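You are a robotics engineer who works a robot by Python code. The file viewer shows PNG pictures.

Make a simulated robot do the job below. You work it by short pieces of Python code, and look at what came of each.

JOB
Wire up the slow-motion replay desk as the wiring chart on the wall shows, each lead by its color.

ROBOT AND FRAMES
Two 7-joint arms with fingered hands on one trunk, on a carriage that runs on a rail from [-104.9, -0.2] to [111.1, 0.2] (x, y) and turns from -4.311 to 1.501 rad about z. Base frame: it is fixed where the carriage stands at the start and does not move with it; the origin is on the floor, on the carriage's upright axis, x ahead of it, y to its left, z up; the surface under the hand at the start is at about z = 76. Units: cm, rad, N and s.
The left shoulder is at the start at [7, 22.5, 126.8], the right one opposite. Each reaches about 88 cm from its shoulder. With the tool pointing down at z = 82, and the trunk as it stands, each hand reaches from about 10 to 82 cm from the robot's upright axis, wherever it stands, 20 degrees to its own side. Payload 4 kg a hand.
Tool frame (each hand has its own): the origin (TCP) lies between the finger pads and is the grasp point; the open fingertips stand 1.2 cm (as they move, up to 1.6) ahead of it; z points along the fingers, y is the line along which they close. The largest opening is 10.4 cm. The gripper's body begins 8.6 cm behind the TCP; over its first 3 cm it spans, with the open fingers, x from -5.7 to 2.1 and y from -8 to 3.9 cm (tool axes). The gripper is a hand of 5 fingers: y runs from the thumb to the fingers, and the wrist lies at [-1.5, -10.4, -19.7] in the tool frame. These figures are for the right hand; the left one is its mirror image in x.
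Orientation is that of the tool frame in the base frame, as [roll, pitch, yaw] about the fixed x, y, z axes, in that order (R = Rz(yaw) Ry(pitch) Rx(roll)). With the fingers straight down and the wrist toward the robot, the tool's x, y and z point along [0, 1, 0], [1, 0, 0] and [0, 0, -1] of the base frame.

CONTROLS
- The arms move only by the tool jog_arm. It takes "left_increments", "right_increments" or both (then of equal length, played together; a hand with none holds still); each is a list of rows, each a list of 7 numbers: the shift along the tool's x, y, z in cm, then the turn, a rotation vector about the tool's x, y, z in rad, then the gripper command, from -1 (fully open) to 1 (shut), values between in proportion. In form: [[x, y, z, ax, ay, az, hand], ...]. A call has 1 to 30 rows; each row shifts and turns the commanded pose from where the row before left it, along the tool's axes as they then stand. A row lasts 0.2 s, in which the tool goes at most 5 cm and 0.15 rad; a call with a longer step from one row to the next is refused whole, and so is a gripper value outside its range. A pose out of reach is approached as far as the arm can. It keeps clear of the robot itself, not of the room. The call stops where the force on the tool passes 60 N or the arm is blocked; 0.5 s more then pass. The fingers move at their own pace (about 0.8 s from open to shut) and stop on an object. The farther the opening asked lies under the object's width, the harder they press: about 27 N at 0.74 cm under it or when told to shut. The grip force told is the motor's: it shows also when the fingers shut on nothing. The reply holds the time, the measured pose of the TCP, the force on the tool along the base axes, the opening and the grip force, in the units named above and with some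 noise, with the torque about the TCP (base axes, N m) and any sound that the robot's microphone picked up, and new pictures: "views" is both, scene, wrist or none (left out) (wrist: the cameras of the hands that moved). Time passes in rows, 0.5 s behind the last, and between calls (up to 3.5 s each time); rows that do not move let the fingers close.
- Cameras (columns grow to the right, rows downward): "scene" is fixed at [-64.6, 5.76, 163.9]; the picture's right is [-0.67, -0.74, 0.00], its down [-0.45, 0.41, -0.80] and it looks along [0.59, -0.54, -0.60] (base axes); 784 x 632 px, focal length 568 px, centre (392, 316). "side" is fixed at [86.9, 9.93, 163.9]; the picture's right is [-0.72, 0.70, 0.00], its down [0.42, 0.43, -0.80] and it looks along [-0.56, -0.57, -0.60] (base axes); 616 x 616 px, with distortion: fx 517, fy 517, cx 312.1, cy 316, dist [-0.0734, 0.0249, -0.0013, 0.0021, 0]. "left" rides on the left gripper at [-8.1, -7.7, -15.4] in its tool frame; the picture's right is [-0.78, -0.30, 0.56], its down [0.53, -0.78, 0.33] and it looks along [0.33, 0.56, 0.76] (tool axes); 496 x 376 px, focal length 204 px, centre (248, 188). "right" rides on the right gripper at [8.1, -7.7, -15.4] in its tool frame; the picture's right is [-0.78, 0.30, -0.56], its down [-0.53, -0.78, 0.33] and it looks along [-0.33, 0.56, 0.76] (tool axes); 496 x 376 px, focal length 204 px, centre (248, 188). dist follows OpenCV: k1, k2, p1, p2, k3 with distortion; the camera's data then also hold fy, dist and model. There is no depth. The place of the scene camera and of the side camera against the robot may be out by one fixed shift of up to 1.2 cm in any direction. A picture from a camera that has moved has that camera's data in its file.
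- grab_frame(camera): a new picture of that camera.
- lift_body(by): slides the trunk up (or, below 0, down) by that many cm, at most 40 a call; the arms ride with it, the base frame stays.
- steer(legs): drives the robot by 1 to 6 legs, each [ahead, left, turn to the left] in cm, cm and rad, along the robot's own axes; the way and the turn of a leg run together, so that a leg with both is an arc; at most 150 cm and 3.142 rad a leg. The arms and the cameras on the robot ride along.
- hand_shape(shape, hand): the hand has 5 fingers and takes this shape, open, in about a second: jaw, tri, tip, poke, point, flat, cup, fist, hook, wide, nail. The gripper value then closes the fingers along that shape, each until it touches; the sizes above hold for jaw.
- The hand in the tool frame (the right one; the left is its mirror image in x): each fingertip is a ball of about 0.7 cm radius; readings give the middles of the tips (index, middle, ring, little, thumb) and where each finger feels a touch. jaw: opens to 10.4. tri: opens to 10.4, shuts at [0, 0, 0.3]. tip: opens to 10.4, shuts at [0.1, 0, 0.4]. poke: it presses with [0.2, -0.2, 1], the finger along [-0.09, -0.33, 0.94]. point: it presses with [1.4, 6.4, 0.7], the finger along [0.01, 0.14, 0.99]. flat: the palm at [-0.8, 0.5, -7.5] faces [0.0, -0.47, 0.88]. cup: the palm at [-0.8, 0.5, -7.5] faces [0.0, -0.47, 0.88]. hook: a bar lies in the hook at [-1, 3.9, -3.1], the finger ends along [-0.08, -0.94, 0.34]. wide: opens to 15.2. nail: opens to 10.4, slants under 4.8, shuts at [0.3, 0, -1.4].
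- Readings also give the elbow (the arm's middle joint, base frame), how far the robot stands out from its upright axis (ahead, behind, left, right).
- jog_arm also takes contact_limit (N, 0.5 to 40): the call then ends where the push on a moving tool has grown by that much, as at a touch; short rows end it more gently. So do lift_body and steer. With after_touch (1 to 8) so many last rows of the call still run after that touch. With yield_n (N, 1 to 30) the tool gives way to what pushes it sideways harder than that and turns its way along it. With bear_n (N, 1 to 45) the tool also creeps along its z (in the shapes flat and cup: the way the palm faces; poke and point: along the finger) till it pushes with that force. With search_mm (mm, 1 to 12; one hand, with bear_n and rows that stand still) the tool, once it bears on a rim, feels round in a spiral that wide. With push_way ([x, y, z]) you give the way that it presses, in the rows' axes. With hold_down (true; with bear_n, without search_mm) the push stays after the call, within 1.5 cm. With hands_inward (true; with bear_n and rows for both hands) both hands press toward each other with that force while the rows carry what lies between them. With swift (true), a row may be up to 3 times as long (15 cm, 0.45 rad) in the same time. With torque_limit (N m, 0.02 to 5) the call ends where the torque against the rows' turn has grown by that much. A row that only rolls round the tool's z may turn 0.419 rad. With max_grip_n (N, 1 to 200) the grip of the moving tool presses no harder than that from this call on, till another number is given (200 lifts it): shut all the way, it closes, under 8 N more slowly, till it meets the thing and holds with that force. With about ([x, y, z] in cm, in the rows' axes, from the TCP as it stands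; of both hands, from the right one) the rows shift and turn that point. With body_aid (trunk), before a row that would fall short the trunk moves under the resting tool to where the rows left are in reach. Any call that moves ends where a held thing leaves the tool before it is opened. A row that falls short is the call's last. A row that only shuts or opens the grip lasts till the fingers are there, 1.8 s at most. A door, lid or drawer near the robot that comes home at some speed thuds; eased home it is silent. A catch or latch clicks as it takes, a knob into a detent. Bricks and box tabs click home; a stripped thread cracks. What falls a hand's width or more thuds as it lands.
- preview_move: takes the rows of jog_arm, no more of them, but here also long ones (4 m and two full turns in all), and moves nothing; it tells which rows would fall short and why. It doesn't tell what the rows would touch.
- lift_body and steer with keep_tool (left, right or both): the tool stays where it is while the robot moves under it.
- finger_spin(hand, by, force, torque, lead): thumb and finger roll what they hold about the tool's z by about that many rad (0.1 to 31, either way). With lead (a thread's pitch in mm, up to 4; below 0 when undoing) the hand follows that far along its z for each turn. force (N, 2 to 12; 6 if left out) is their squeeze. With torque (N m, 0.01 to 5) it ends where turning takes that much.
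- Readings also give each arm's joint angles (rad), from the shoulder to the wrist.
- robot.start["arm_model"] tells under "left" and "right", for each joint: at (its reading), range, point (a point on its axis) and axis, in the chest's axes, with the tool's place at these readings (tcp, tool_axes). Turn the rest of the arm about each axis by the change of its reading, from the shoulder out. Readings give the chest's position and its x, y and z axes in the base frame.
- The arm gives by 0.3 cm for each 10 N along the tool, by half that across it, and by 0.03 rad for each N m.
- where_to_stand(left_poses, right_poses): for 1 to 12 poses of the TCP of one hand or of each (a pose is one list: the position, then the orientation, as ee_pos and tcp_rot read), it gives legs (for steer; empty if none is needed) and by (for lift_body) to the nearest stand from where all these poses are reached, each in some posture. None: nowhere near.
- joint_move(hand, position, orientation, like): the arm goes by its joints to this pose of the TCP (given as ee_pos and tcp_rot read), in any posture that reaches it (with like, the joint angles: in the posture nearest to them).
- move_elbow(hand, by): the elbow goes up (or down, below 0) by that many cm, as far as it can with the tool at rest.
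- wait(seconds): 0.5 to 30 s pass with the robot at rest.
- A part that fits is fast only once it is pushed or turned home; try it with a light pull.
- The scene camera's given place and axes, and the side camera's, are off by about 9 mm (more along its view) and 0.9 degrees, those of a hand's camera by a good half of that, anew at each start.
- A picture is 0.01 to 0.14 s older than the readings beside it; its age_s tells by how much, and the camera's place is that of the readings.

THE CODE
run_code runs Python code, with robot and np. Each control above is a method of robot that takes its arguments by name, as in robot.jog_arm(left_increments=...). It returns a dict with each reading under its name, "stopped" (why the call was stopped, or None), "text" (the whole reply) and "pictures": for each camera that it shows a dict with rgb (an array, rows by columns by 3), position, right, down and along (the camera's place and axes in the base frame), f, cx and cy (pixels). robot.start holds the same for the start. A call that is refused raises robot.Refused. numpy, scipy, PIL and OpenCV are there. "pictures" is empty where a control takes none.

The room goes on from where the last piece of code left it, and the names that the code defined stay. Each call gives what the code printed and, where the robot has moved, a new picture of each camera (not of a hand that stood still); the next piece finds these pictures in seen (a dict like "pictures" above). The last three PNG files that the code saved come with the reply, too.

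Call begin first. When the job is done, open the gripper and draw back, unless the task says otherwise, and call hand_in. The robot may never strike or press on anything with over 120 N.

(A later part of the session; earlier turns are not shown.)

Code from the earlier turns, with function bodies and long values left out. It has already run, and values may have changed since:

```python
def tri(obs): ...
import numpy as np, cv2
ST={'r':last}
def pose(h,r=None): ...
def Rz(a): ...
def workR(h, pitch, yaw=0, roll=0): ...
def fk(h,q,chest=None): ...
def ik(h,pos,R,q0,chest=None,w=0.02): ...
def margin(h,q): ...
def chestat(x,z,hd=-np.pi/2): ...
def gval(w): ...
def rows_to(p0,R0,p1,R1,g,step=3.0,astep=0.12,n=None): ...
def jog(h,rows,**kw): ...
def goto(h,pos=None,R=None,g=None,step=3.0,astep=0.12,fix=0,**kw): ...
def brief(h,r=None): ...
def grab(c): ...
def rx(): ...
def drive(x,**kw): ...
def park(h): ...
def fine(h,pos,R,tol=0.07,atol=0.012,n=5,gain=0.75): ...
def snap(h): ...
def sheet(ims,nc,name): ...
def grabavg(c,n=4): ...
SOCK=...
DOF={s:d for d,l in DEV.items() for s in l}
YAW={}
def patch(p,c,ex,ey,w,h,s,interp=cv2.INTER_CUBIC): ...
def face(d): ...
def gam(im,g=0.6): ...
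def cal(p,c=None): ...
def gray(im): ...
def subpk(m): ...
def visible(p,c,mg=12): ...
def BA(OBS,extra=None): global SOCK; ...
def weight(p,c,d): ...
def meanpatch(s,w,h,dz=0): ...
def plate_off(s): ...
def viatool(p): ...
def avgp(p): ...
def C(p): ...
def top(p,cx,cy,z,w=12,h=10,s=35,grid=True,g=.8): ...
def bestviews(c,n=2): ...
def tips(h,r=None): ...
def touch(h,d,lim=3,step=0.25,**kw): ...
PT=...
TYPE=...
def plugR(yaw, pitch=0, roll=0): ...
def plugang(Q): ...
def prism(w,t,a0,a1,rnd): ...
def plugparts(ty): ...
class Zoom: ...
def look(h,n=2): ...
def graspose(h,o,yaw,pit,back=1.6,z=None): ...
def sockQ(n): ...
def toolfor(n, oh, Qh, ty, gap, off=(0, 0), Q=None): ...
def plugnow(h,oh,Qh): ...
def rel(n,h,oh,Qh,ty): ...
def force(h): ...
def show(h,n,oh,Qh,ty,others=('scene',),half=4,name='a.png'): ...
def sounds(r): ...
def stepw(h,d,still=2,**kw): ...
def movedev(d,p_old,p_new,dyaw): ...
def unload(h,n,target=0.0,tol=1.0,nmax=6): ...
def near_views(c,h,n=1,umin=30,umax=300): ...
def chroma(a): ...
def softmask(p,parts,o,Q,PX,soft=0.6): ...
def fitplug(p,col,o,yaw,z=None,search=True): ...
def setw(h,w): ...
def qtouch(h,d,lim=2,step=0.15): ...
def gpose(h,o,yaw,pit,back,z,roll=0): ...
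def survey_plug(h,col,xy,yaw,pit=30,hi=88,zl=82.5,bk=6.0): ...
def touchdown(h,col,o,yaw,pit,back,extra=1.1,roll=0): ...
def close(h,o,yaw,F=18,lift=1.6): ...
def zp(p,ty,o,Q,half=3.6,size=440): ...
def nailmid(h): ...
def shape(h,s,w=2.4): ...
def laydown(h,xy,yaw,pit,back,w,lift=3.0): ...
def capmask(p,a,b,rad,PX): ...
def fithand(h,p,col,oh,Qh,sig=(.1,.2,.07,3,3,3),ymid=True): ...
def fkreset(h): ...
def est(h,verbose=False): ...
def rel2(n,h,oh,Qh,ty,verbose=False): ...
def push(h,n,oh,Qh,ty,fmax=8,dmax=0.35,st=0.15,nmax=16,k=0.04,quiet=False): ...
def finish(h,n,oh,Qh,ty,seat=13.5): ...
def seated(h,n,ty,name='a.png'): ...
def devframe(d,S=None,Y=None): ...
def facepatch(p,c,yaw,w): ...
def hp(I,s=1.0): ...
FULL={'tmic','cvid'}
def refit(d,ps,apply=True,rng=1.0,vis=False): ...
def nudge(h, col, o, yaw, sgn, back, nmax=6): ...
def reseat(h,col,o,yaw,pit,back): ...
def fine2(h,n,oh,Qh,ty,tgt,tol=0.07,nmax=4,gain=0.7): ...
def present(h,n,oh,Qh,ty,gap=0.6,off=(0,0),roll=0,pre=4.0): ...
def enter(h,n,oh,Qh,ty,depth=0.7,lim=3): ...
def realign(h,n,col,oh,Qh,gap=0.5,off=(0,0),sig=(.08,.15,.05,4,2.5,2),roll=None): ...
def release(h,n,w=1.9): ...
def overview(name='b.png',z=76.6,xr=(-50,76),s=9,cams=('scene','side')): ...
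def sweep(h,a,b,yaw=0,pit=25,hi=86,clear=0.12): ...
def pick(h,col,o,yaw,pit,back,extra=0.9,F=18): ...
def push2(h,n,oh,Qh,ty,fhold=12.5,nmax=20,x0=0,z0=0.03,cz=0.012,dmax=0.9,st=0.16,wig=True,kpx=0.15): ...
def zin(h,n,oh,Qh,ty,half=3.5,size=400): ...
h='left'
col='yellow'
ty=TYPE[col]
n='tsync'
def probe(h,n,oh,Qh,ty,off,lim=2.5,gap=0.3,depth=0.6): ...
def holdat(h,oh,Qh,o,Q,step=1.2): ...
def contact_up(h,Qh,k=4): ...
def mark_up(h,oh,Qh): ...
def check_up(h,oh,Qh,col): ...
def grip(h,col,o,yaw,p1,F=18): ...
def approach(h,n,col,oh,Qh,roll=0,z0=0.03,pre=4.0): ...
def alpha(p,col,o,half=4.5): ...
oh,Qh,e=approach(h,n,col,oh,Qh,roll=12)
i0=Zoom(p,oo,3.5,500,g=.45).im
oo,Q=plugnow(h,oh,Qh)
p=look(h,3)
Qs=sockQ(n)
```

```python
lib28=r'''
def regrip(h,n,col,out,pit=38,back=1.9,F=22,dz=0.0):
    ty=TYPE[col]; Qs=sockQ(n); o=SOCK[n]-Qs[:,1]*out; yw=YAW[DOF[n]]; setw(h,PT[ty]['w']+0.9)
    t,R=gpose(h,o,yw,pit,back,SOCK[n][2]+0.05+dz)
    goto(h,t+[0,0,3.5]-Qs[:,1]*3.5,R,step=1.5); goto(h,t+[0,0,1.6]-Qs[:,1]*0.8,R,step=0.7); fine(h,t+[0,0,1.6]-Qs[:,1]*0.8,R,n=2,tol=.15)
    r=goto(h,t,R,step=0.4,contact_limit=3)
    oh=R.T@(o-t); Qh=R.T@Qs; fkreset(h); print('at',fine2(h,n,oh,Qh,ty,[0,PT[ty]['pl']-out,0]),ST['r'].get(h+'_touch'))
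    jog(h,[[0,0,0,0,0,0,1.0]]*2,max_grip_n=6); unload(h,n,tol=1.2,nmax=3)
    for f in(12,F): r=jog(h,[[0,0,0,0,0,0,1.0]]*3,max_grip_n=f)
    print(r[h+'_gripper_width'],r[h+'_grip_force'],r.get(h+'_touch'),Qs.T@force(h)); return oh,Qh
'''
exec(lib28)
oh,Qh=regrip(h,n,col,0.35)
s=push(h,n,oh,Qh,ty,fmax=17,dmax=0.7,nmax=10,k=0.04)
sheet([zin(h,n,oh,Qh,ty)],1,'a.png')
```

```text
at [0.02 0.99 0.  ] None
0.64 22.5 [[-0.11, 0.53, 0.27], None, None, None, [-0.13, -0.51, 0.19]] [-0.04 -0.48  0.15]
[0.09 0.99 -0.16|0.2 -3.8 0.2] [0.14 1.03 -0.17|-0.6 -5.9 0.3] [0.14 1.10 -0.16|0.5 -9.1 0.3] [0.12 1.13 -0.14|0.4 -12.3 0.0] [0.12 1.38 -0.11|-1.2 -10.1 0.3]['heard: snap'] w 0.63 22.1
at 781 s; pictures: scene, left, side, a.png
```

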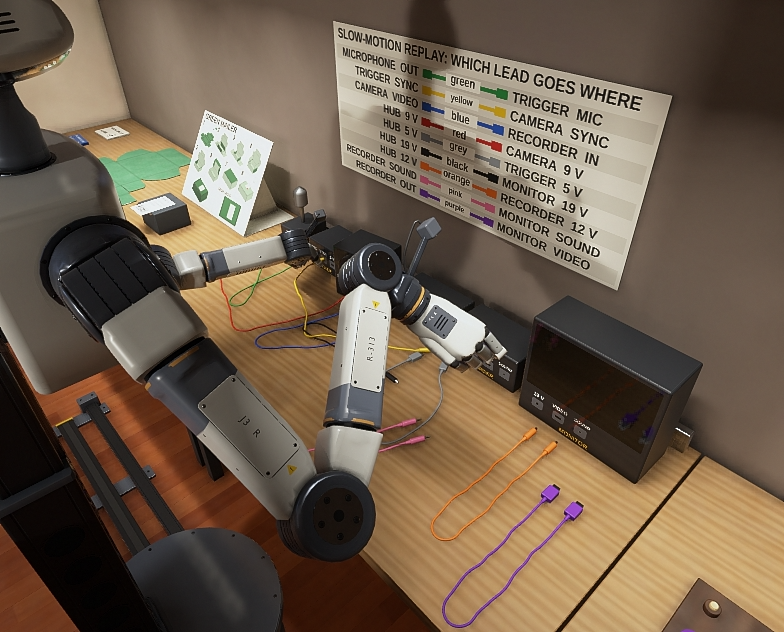

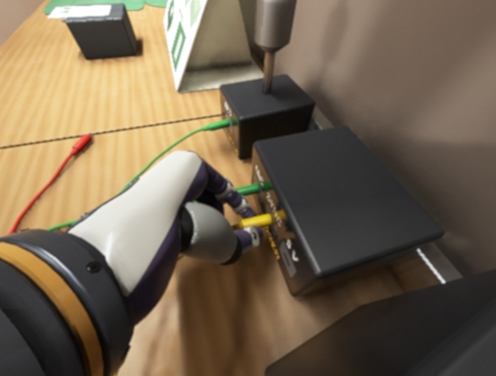

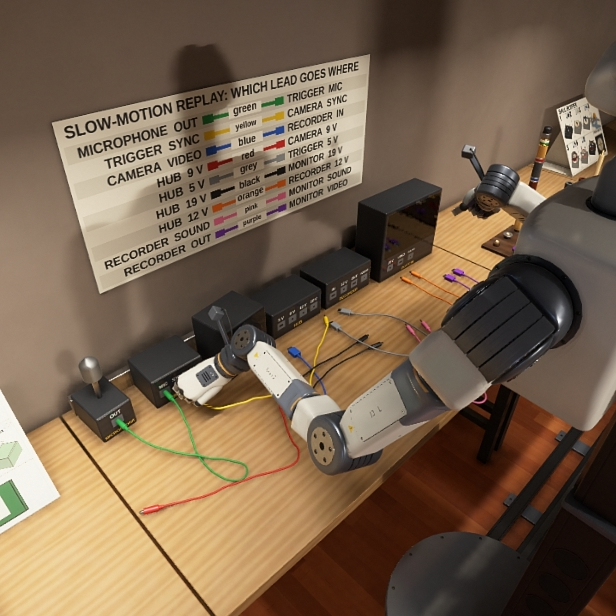

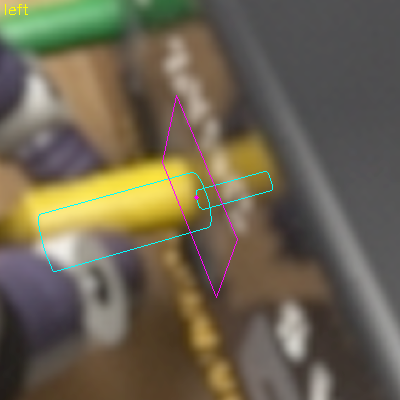

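```python
finish(h,n,oh,Qh,ty,seat=12)
goto(h,[48,-56,90],None); park('left'); drive(62)
overview(xr=(-25,45),s=14,cams=('scene',))
```

```text
[0.09 1.42 -0.11|-1.2 -10.5 -0.1] [0.11 1.51 -0.13|-1.1 -13.1 0.5] w 0.63 22.0
pull test [-0.01  1.53 -0.01] moved -0.02 depth 1.28 [] [-0.15  0.28 -0.16]
at 799 s; pictures: scene, right, left, side, b.png
```

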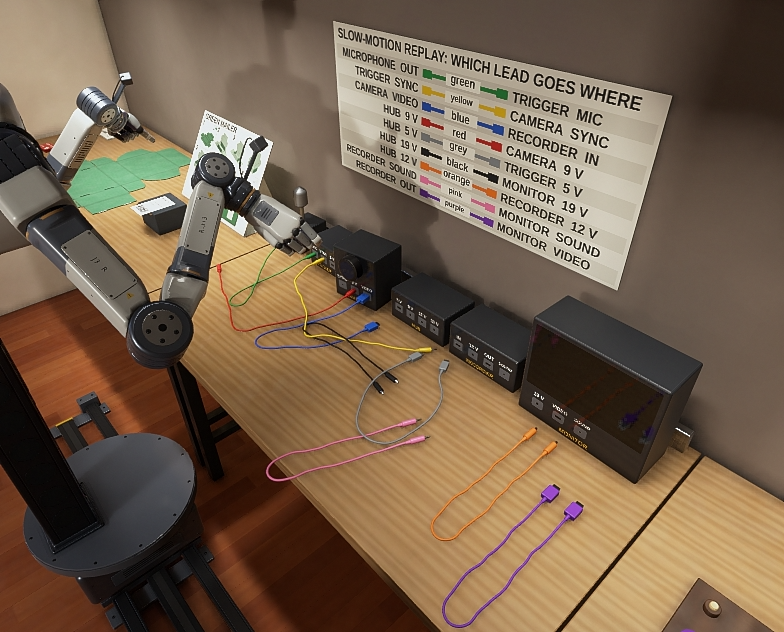

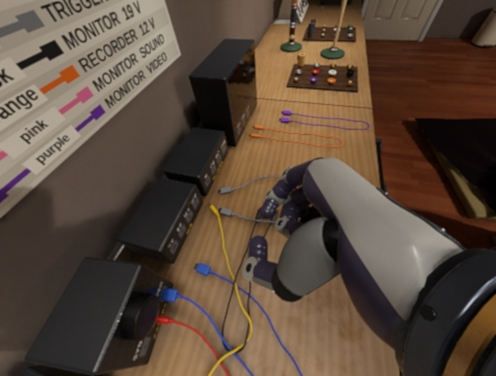

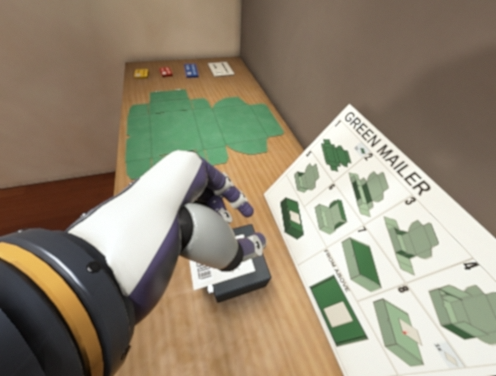

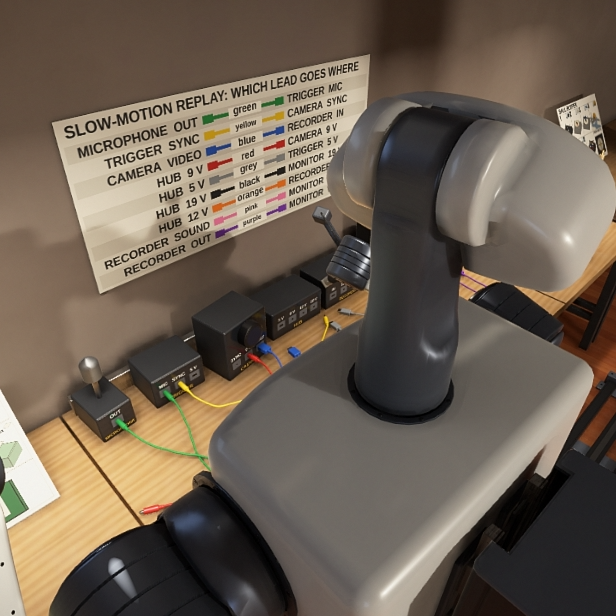

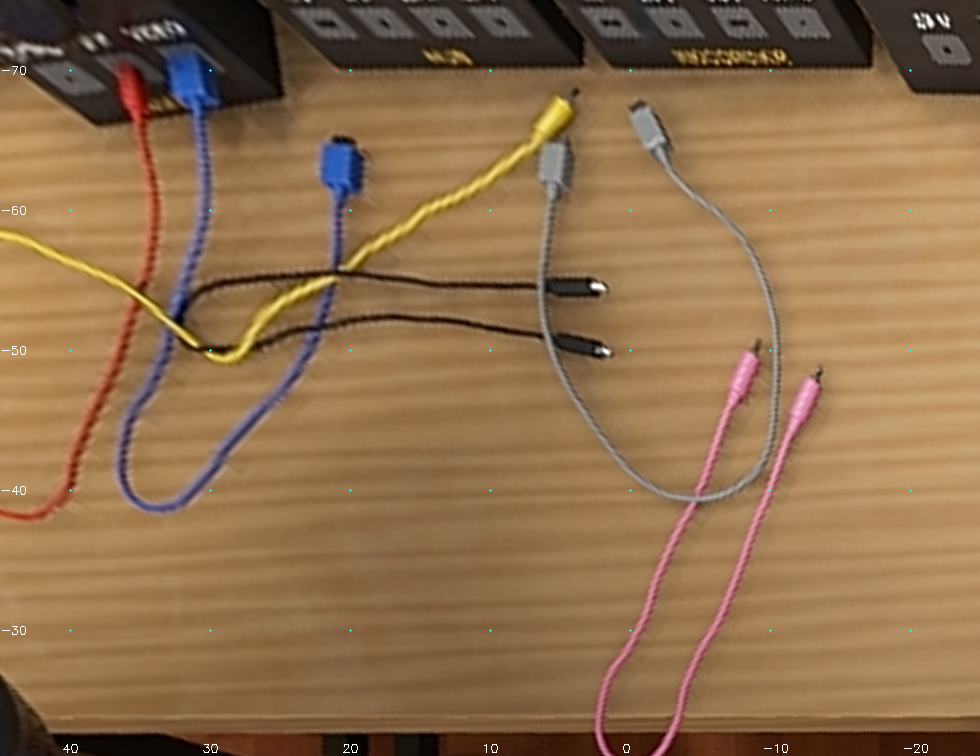

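```python
h='right'; goto(h,[19,-44,90],workR(h,35,0)); pa=look(h,3)
goto(h,[8,-46,89],workR(h,35,0)); pb=look(h,3)
sheet([top(pa,27,-54,76.6,22,14,34,grid=False),top(pb,12,-58,76.6,24,24,30,grid=False)],2,'a.png')
```

```text
at 803 s; pictures: scene, right, side, a.png
```

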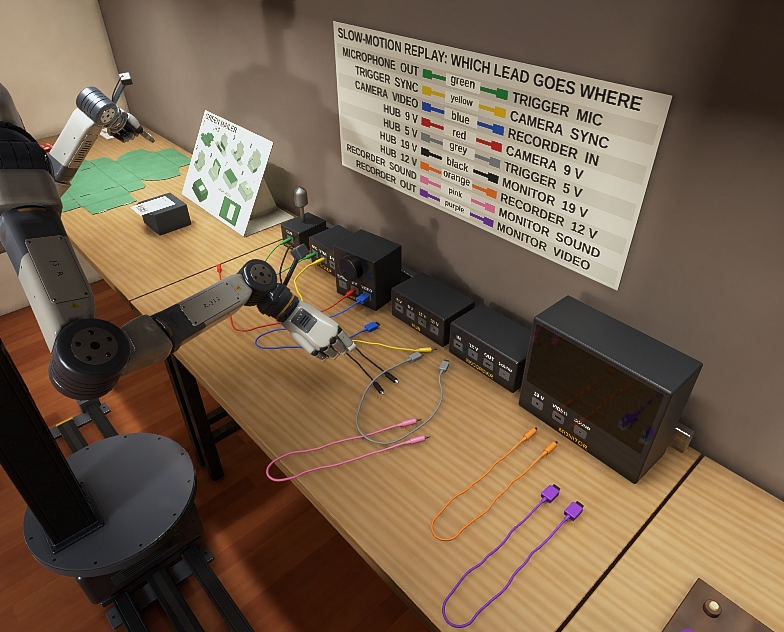

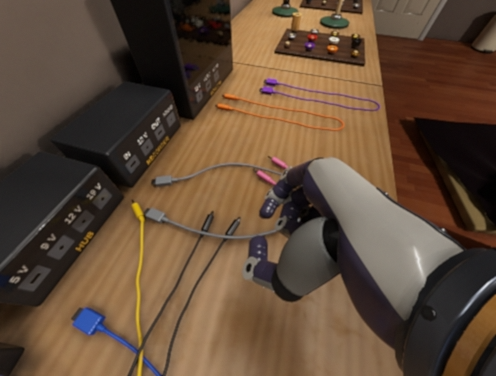

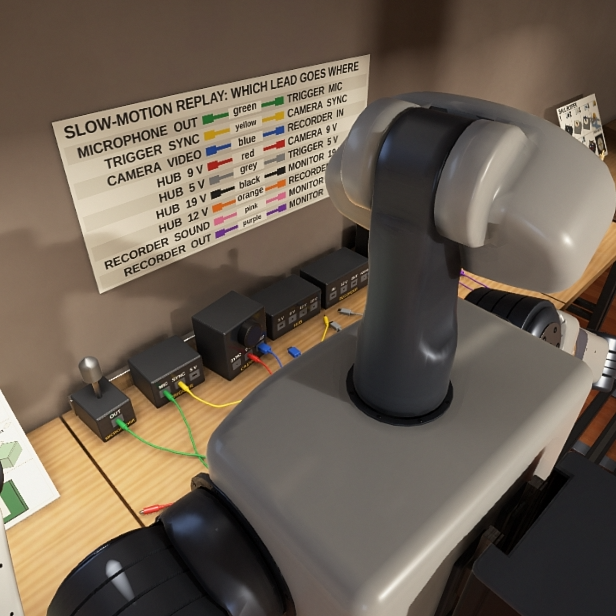

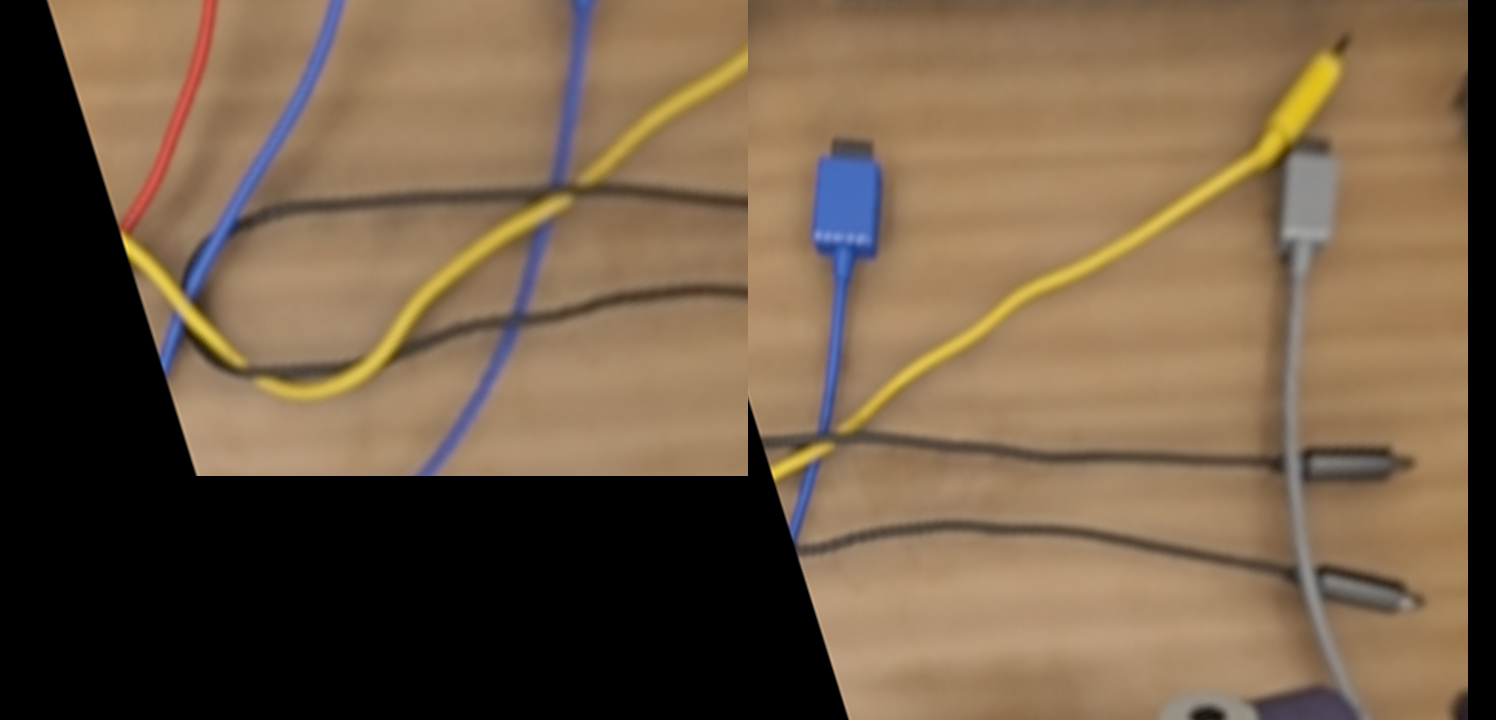

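```python
o,yaw,s=fitplug(pb,'grey',(5.3,-64.6),0); print(o,yaw,s)
park('right'); drive(-26)
h='left'; col='grey'; ty=TYPE[col]
p,o,yaw,s=survey_plug(h,col,o,yaw,35)
p1=touchdown(h,col,o,yaw,35,1.5,0.9)
oh,Qh=grip(h,col,o,yaw,p1)
```

```text
[  5.2  -64.28  76.35] -6.03588818348941 0.8737517844064565
fit [  5.39 -64.18  76.35] -5.4 0.87
touch True [None, None, None, None, [0.57, -2.18, 1.11]] tips rel [[1.95, -1.32, 0.56], [-1.9, -1.49, 0.6]] z [76.91 76.95] q [0.26, 0.234, -0.267, 1.339, -0.503, -1.147, 2.084]
shut w 1.35 4.7 [[-0.1, 0.74, 0.37], None, None, None, [0.16, -1.35, 0.58]]
held w 1.22 7.8 [[-0.14, 0.82, 0.38], None, None, None, [-0.07, -0.92, 0.33]] [-0.07, 1.19, 0.41] [-0.09, -1.44, 0.3]
inhand d(side,fwd,up,yaw,pitch,roll) [ 0.02  0.05  0.01  1.11 -0.37 -0.15] tip shift [ 0.07  0.05 -0.  ]
up0 -0.21 -0.77
at 831 s; pictures: scene, right, left, side, c.png
```

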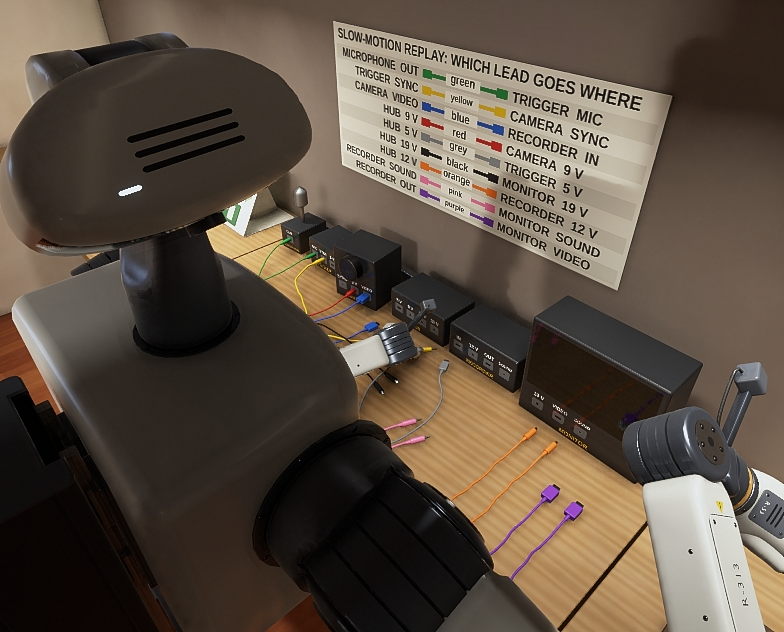

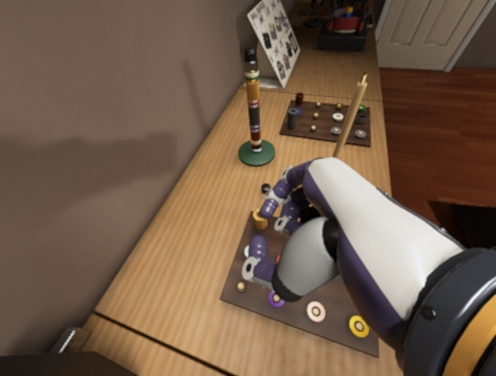

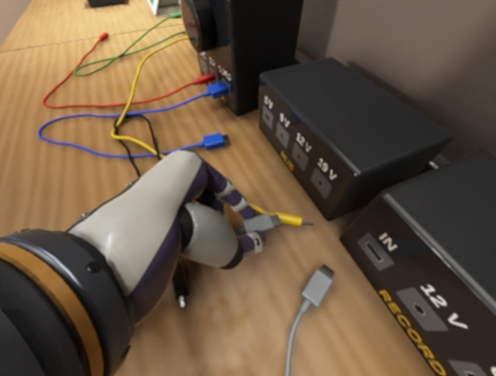

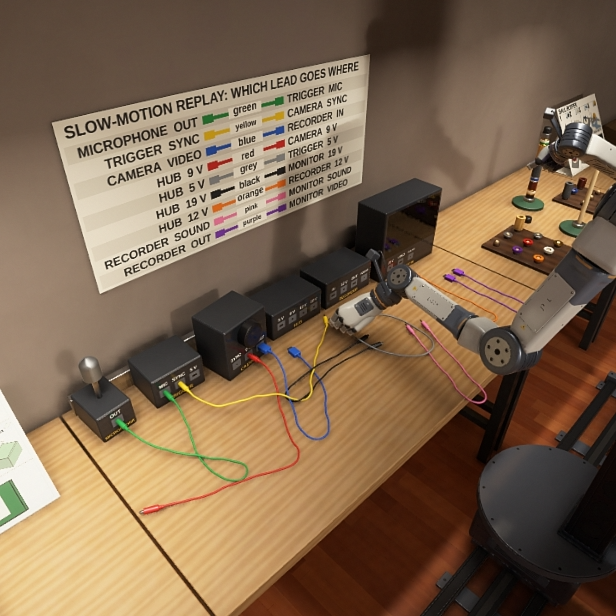

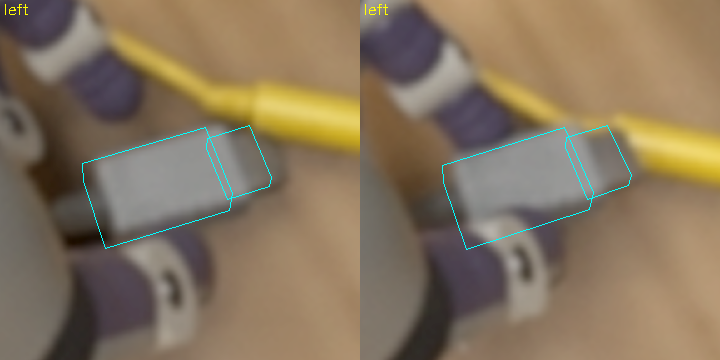

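```python
oh=oh+Qh[:,1]*0.22; n='t5'
t,R=pose(h); goto(h,[t[0]+2,-54,90],R,step=1.0)
for x in (-12,0,10):
    r=drive(x); print(r[h+'_gripper_width'],r[h+'_grip_force'],r[h+'_wrist_force'])
    if r['stopped']: break
holdat(h,oh,Qh,[46,-57,86],plugR(25,0,0))
p=look(h); oo,Q=plugnow(h,oh,Qh); sd=cal(grabavg('side',5)); refit('trig',[p],False)
Z=[Zoom(p,oo,3,400),Zoom(sd,oo,3,400)]
sheet([z.im.copy() for z in Z]+[z.plug(ty,oo,Q).im for z in Z],2,'a.png'); brief(h)
```

```text
1.22 7.7 [0.1, 0.2, 0.2]
1.22 8.2 [-0.5, 0.2, 0.4]
1.22 8.1 [-0.9, -0.8, -0.4]
refit trig dx,dy [0.02 0.14] dyaw 0.07 ncc [0.96]
ee_pos: [45.19, -55.05, 86.75] | tcp_rot: [-3.137, 0.616, 1.99] | wrist_force: [-1.0, -0.7, -0.5] | mean force: [-0.07, 0.27, -0.67] | moment: [0.01, 0.01, 0.05] | gripper_width: 1.22 | grip_force: 8.3 | touch: [[-0.13, 0.7, 0.41], -, -, -, [-0.02, -0.92, 0.27]] | joint angles: [0.236, 0.133, -0.178, 1.653, -0.696, -1.733, 2.197]
at 842 s; pictures: scene, right, left, side, a.png
```

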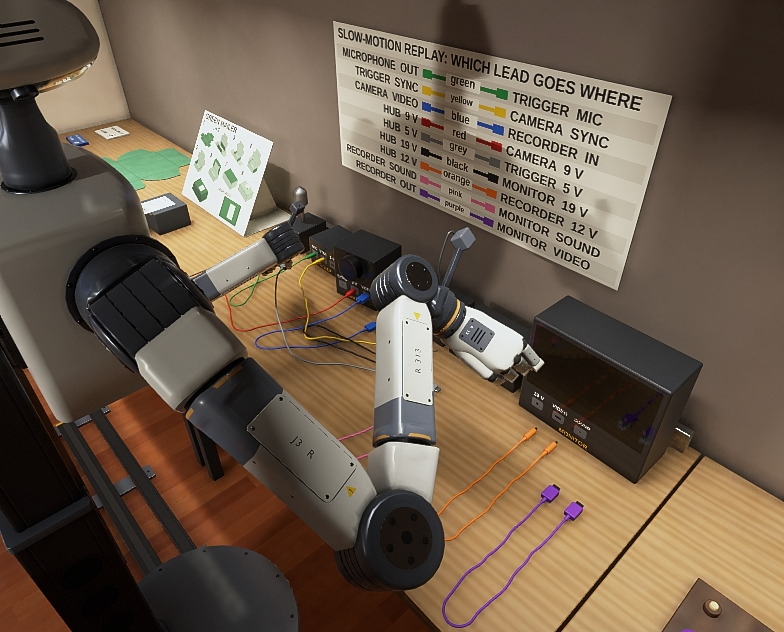

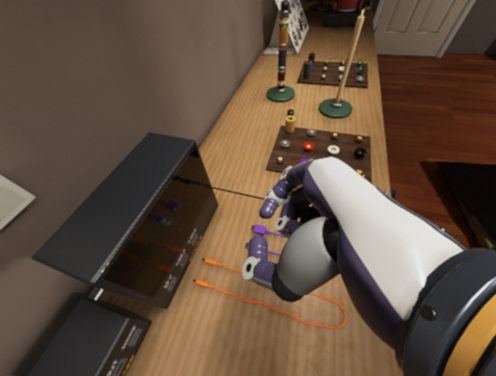

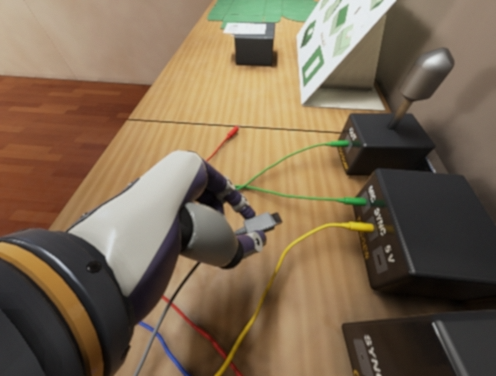

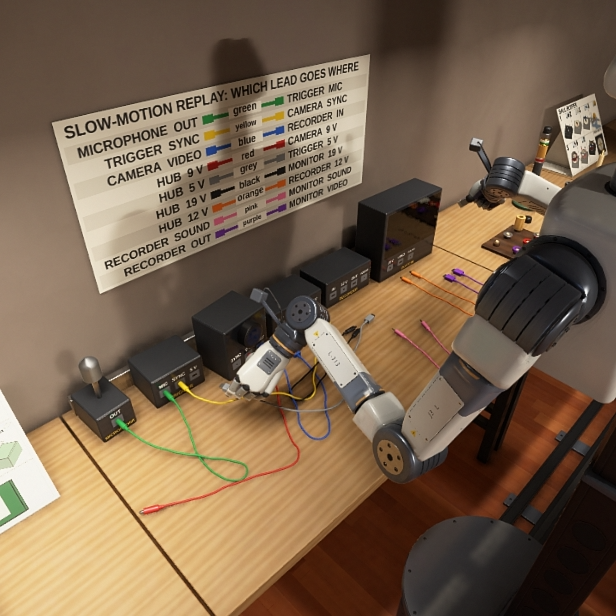

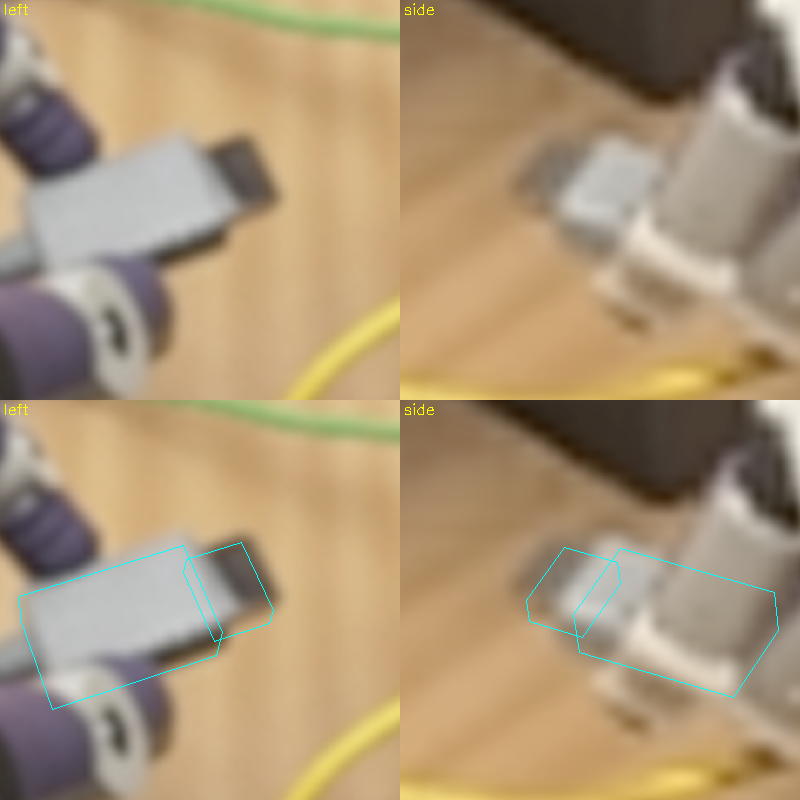

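```python
pts={'shell idx':((248,137),(114,180)),'shell thumb':((280,198),(148,138)),'body idx':((183,132),(162,195)),'body thumb':((237,210),(215,135))}
for k,(a_,b_) in pts.items():
    X,res_=tri([Z[0].uv(*a_),Z[1].uv(*b_)]); print(k,Q.T@(X-oo),res_)
```

```text
shell idx [0.54 1.03 0.51] [0.08, 0.08]
shell thumb [-0.51  1.06  0.42] [0.05, 0.05]
body idx [0.8  0.05 0.8 ] [0.07, 0.07]
body thumb [-0.67  0.13  0.74] [0.11, 0.11]
at 842 s; pictures: none, as the robot has not moved
```

```python
PT['usb'].update(t=1.05,pl=0.95)
oh=oh+Qh@np.array([0.04,0.1,0.25]); mark_up(h,oh,Qh)
holdat(h,oh,Qh,[45.5,-62,85],plugR(3,0,0)); drive(14)
oh,Qh,e=approach(h,n,col,oh,Qh,roll=0,z0=0.0,pre=3.0)
```

```text
up0 -0.25 -0.52
presented [-0.04 -0.85 -0.03] [0.74 0.09 0.09] q [0.428, 0.202, -0.354, 1.216, -0.504, -1.265, 2.175] [[-0.13, 0.68, 0.4], None, None, None, [-0.19, -1.06, 0.35]]
inhand d(side,fwd,up,yaw,pitch,roll) [-0.    0.13  0.01  2.    0.1   0.07] tip shift [0.09 0.13 0.01]
realigned [ 0.06 -0.51  0.01] [ 0.22 -0.1  -0.07]
inhand d(side,fwd,up,yaw,pitch,roll) [-0.01  0.08  0.01 -1.12  0.3   0.2 ] tip shift [-0.06  0.08  0.02]
again [ 0.   -0.43  0.06]
enter [ 0.   -0.43  0.06] -> [0.18 0.42 0.24] F [-0.09 -1.23  0.01] True []
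at 860 s; pictures: scene, right, left, side, a.png
```

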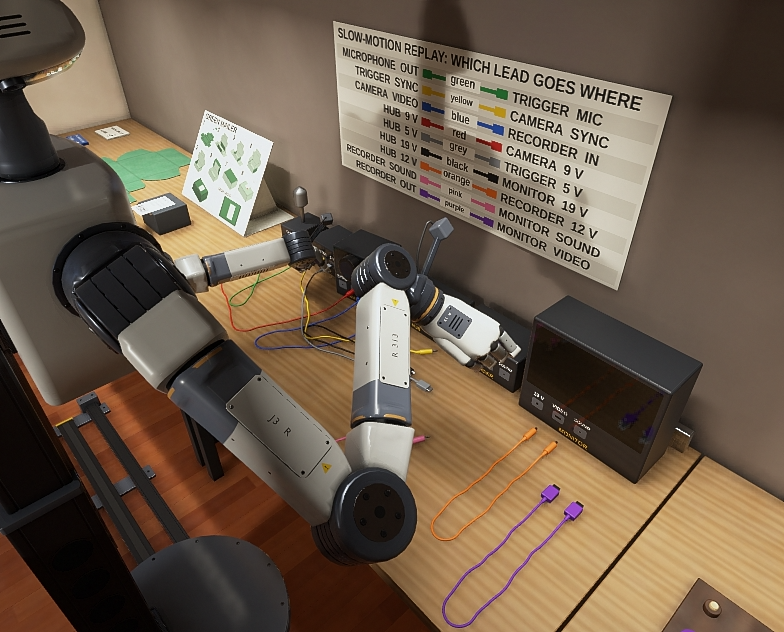

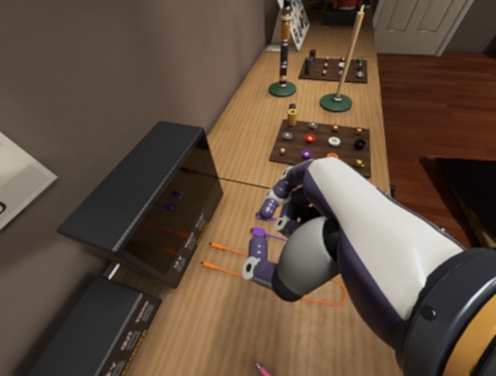

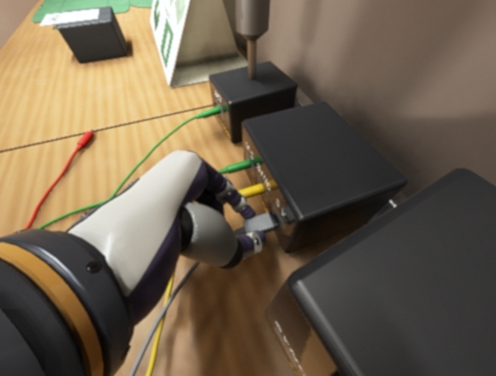

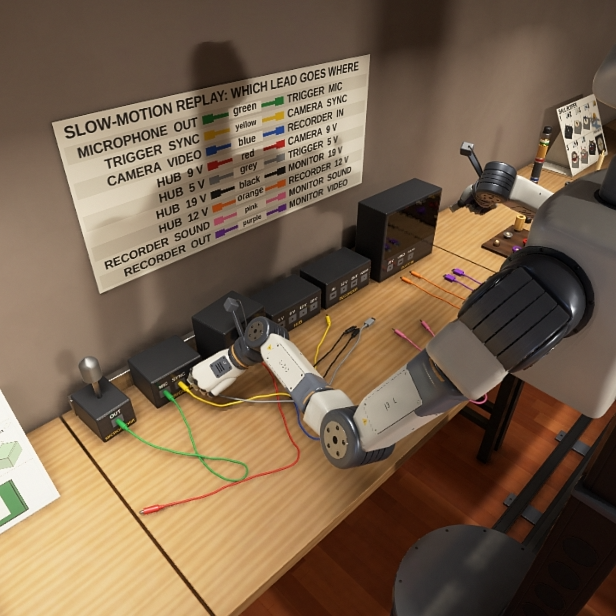

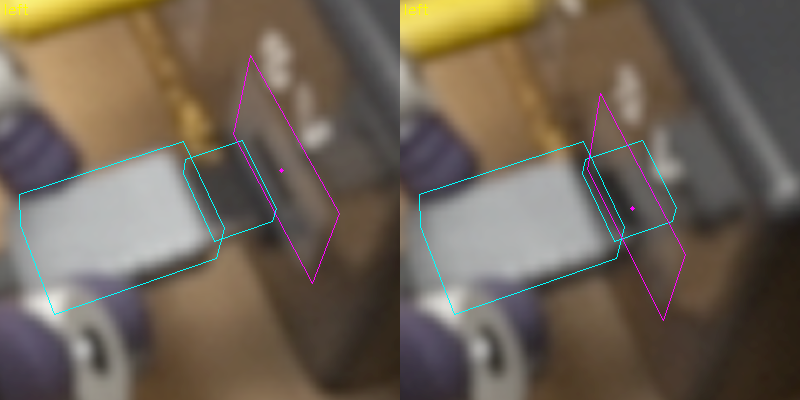

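```python
jog(h,[[0,0,0,0,0,0,1.0]]*3,max_grip_n=22)
s=push2(h,n,oh,Qh,ty,fhold=14,nmax=14,dmax=0.8,x0=0.15,z0=0.15,kpx=0.05)
sheet([zin(h,n,oh,Qh,ty)],1,'a.png')
if s: finish(h,n,oh,Qh,ty,seat=12); p=seated(h,n,ty,'b.png')
```

```text
[0.14 0.43 0.06|1.1 -4.0 0.4] [0.16 0.43 0.07|0.9 -4.6 0.3] [0.12 0.54 0.19|1.2 -6.8 0.7] [0.15 0.62 0.19|1.2 -7.0 0.4] [0.22 0.74 0.19|0.6 -9.3 0.8] [0.19 0.78 0.28|0.2 -9.7 0.9] [0.27 0.84 0.22|-0.1 -11.9 1.3] [0.22 1.18 0.37|-0.2 -10.0 0.3]['heard: snap'] w 1.05 22.2
[0.21 1.18 0.34|0.1 -11.3 0.3] [0.19 1.20 0.33|-0.5 -12.8 0.1] w 1.05 22.5
pull test [ 1.02  3.22 -0.34] moved -0.12 depth 0.92 [] [0.13 0.31 0.22]
at 885 s; pictures: scene, left, side, a.png, b.png
```

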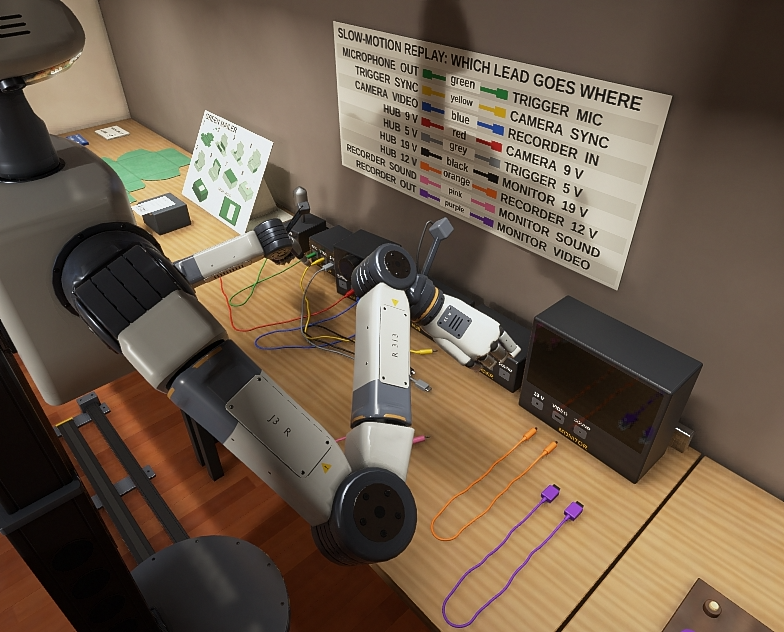

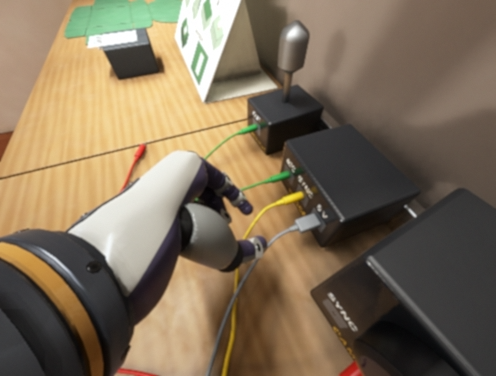

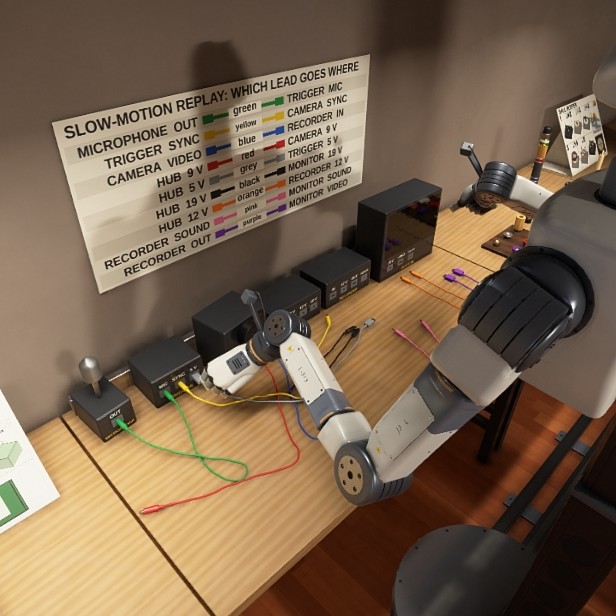

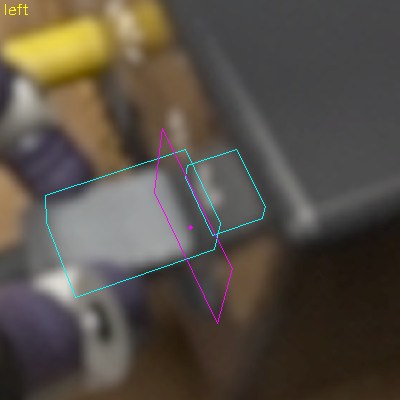

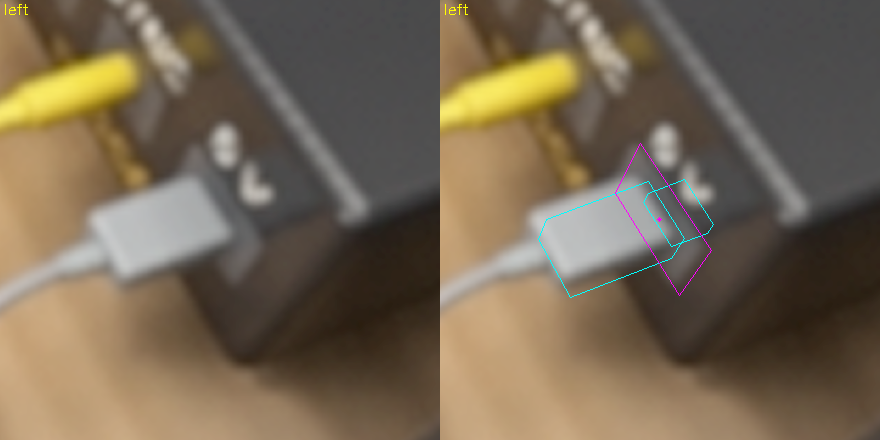

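```python
goto(h,[45,-54,90],None); park('left'); drive(45)
h='right'; goto(h,[8,-45,90],workR(h,35,0)); pa=look(h,3)
goto(h,[-4,-46,89],workR(h,35,0)); pb=look(h,3); park('right'); drive(66)
overview(xr=(-25,55),s=13,cams=('scene',))
sheet([top(pa,17,-54,76.6,24,22,26),top(pb,3,-58,76.6,22,22,26)],2,'a.png')
```

```text
goto off by 0.46 0.008
at 900 s; pictures: scene, right, left, side, b.png, a.png
```

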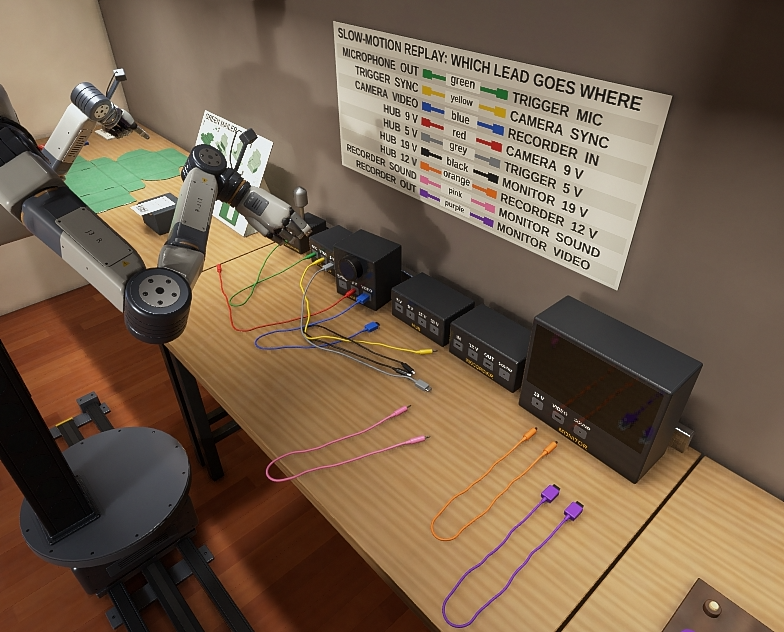

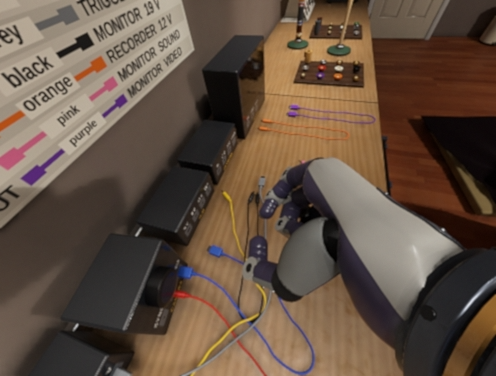

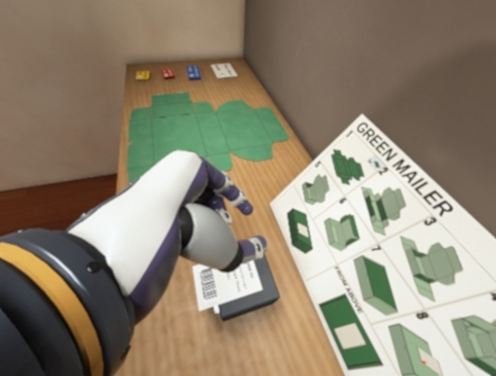

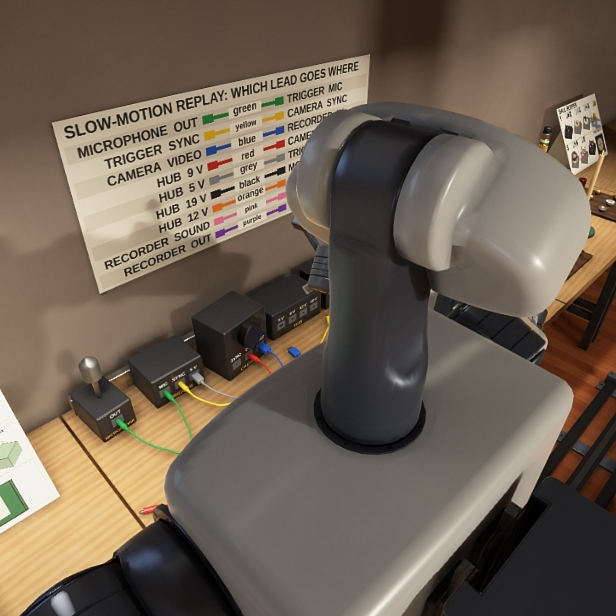

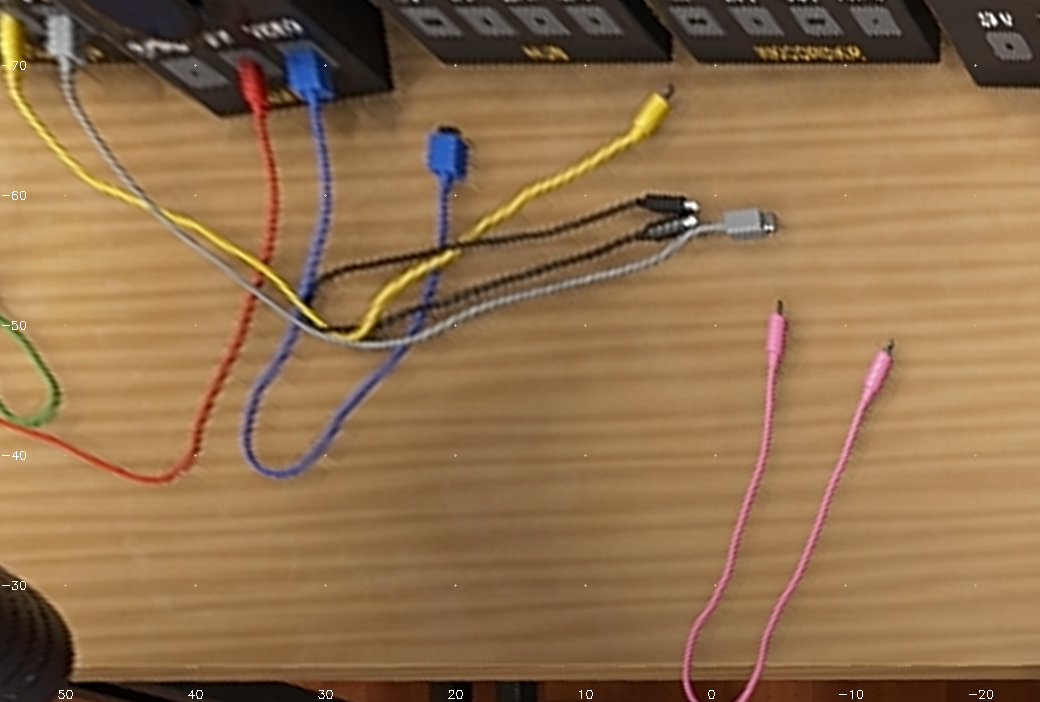

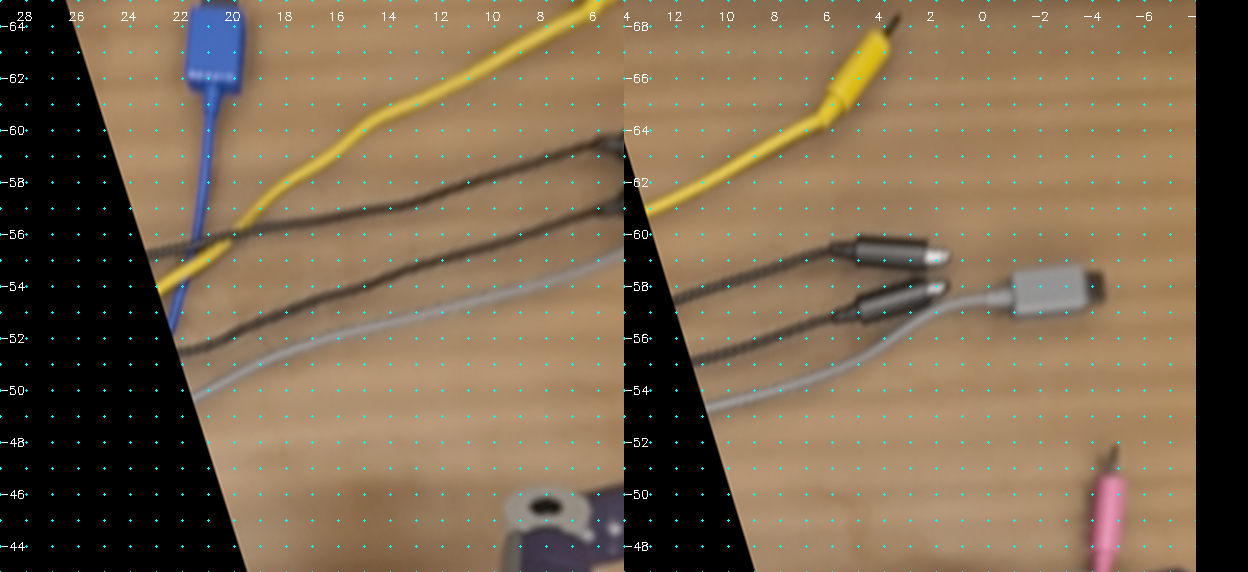

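```python
drive(-18); h='left'
sweep(h,(7.5,-57.7),(6.0,-50.5),yaw=15,pit=20,clear=0.05)
goto(h,[14,-56,90],workR(h,25,-45)); drive(0)
goto(h,[11,-58,84],workR(h,25,-90)); p=look(h,3); brief(h)
sheet([top(p,2,-58,76.5,22,22,28)],1,'a.png')
```

```text
sweep z [76.9  77.09] None
ee_pos: [11.26, -57.78, 84.06] | tcp_rot: [-3.136, 0.437, 0.0] | wrist_force: [-0.7, 0.5, -0.3] | mean force: [0.1, 0.12, 0.02] | moment: [-0.01, 0.0, 0.0] | gripper_width: 0.28 | grip_force: 0.1 | joint angles: [0.349, 0.476, -0.559, 1.656, 0.552, -0.946, 0.709]
at 925 s; pictures: scene, right, left, side, a.png
```

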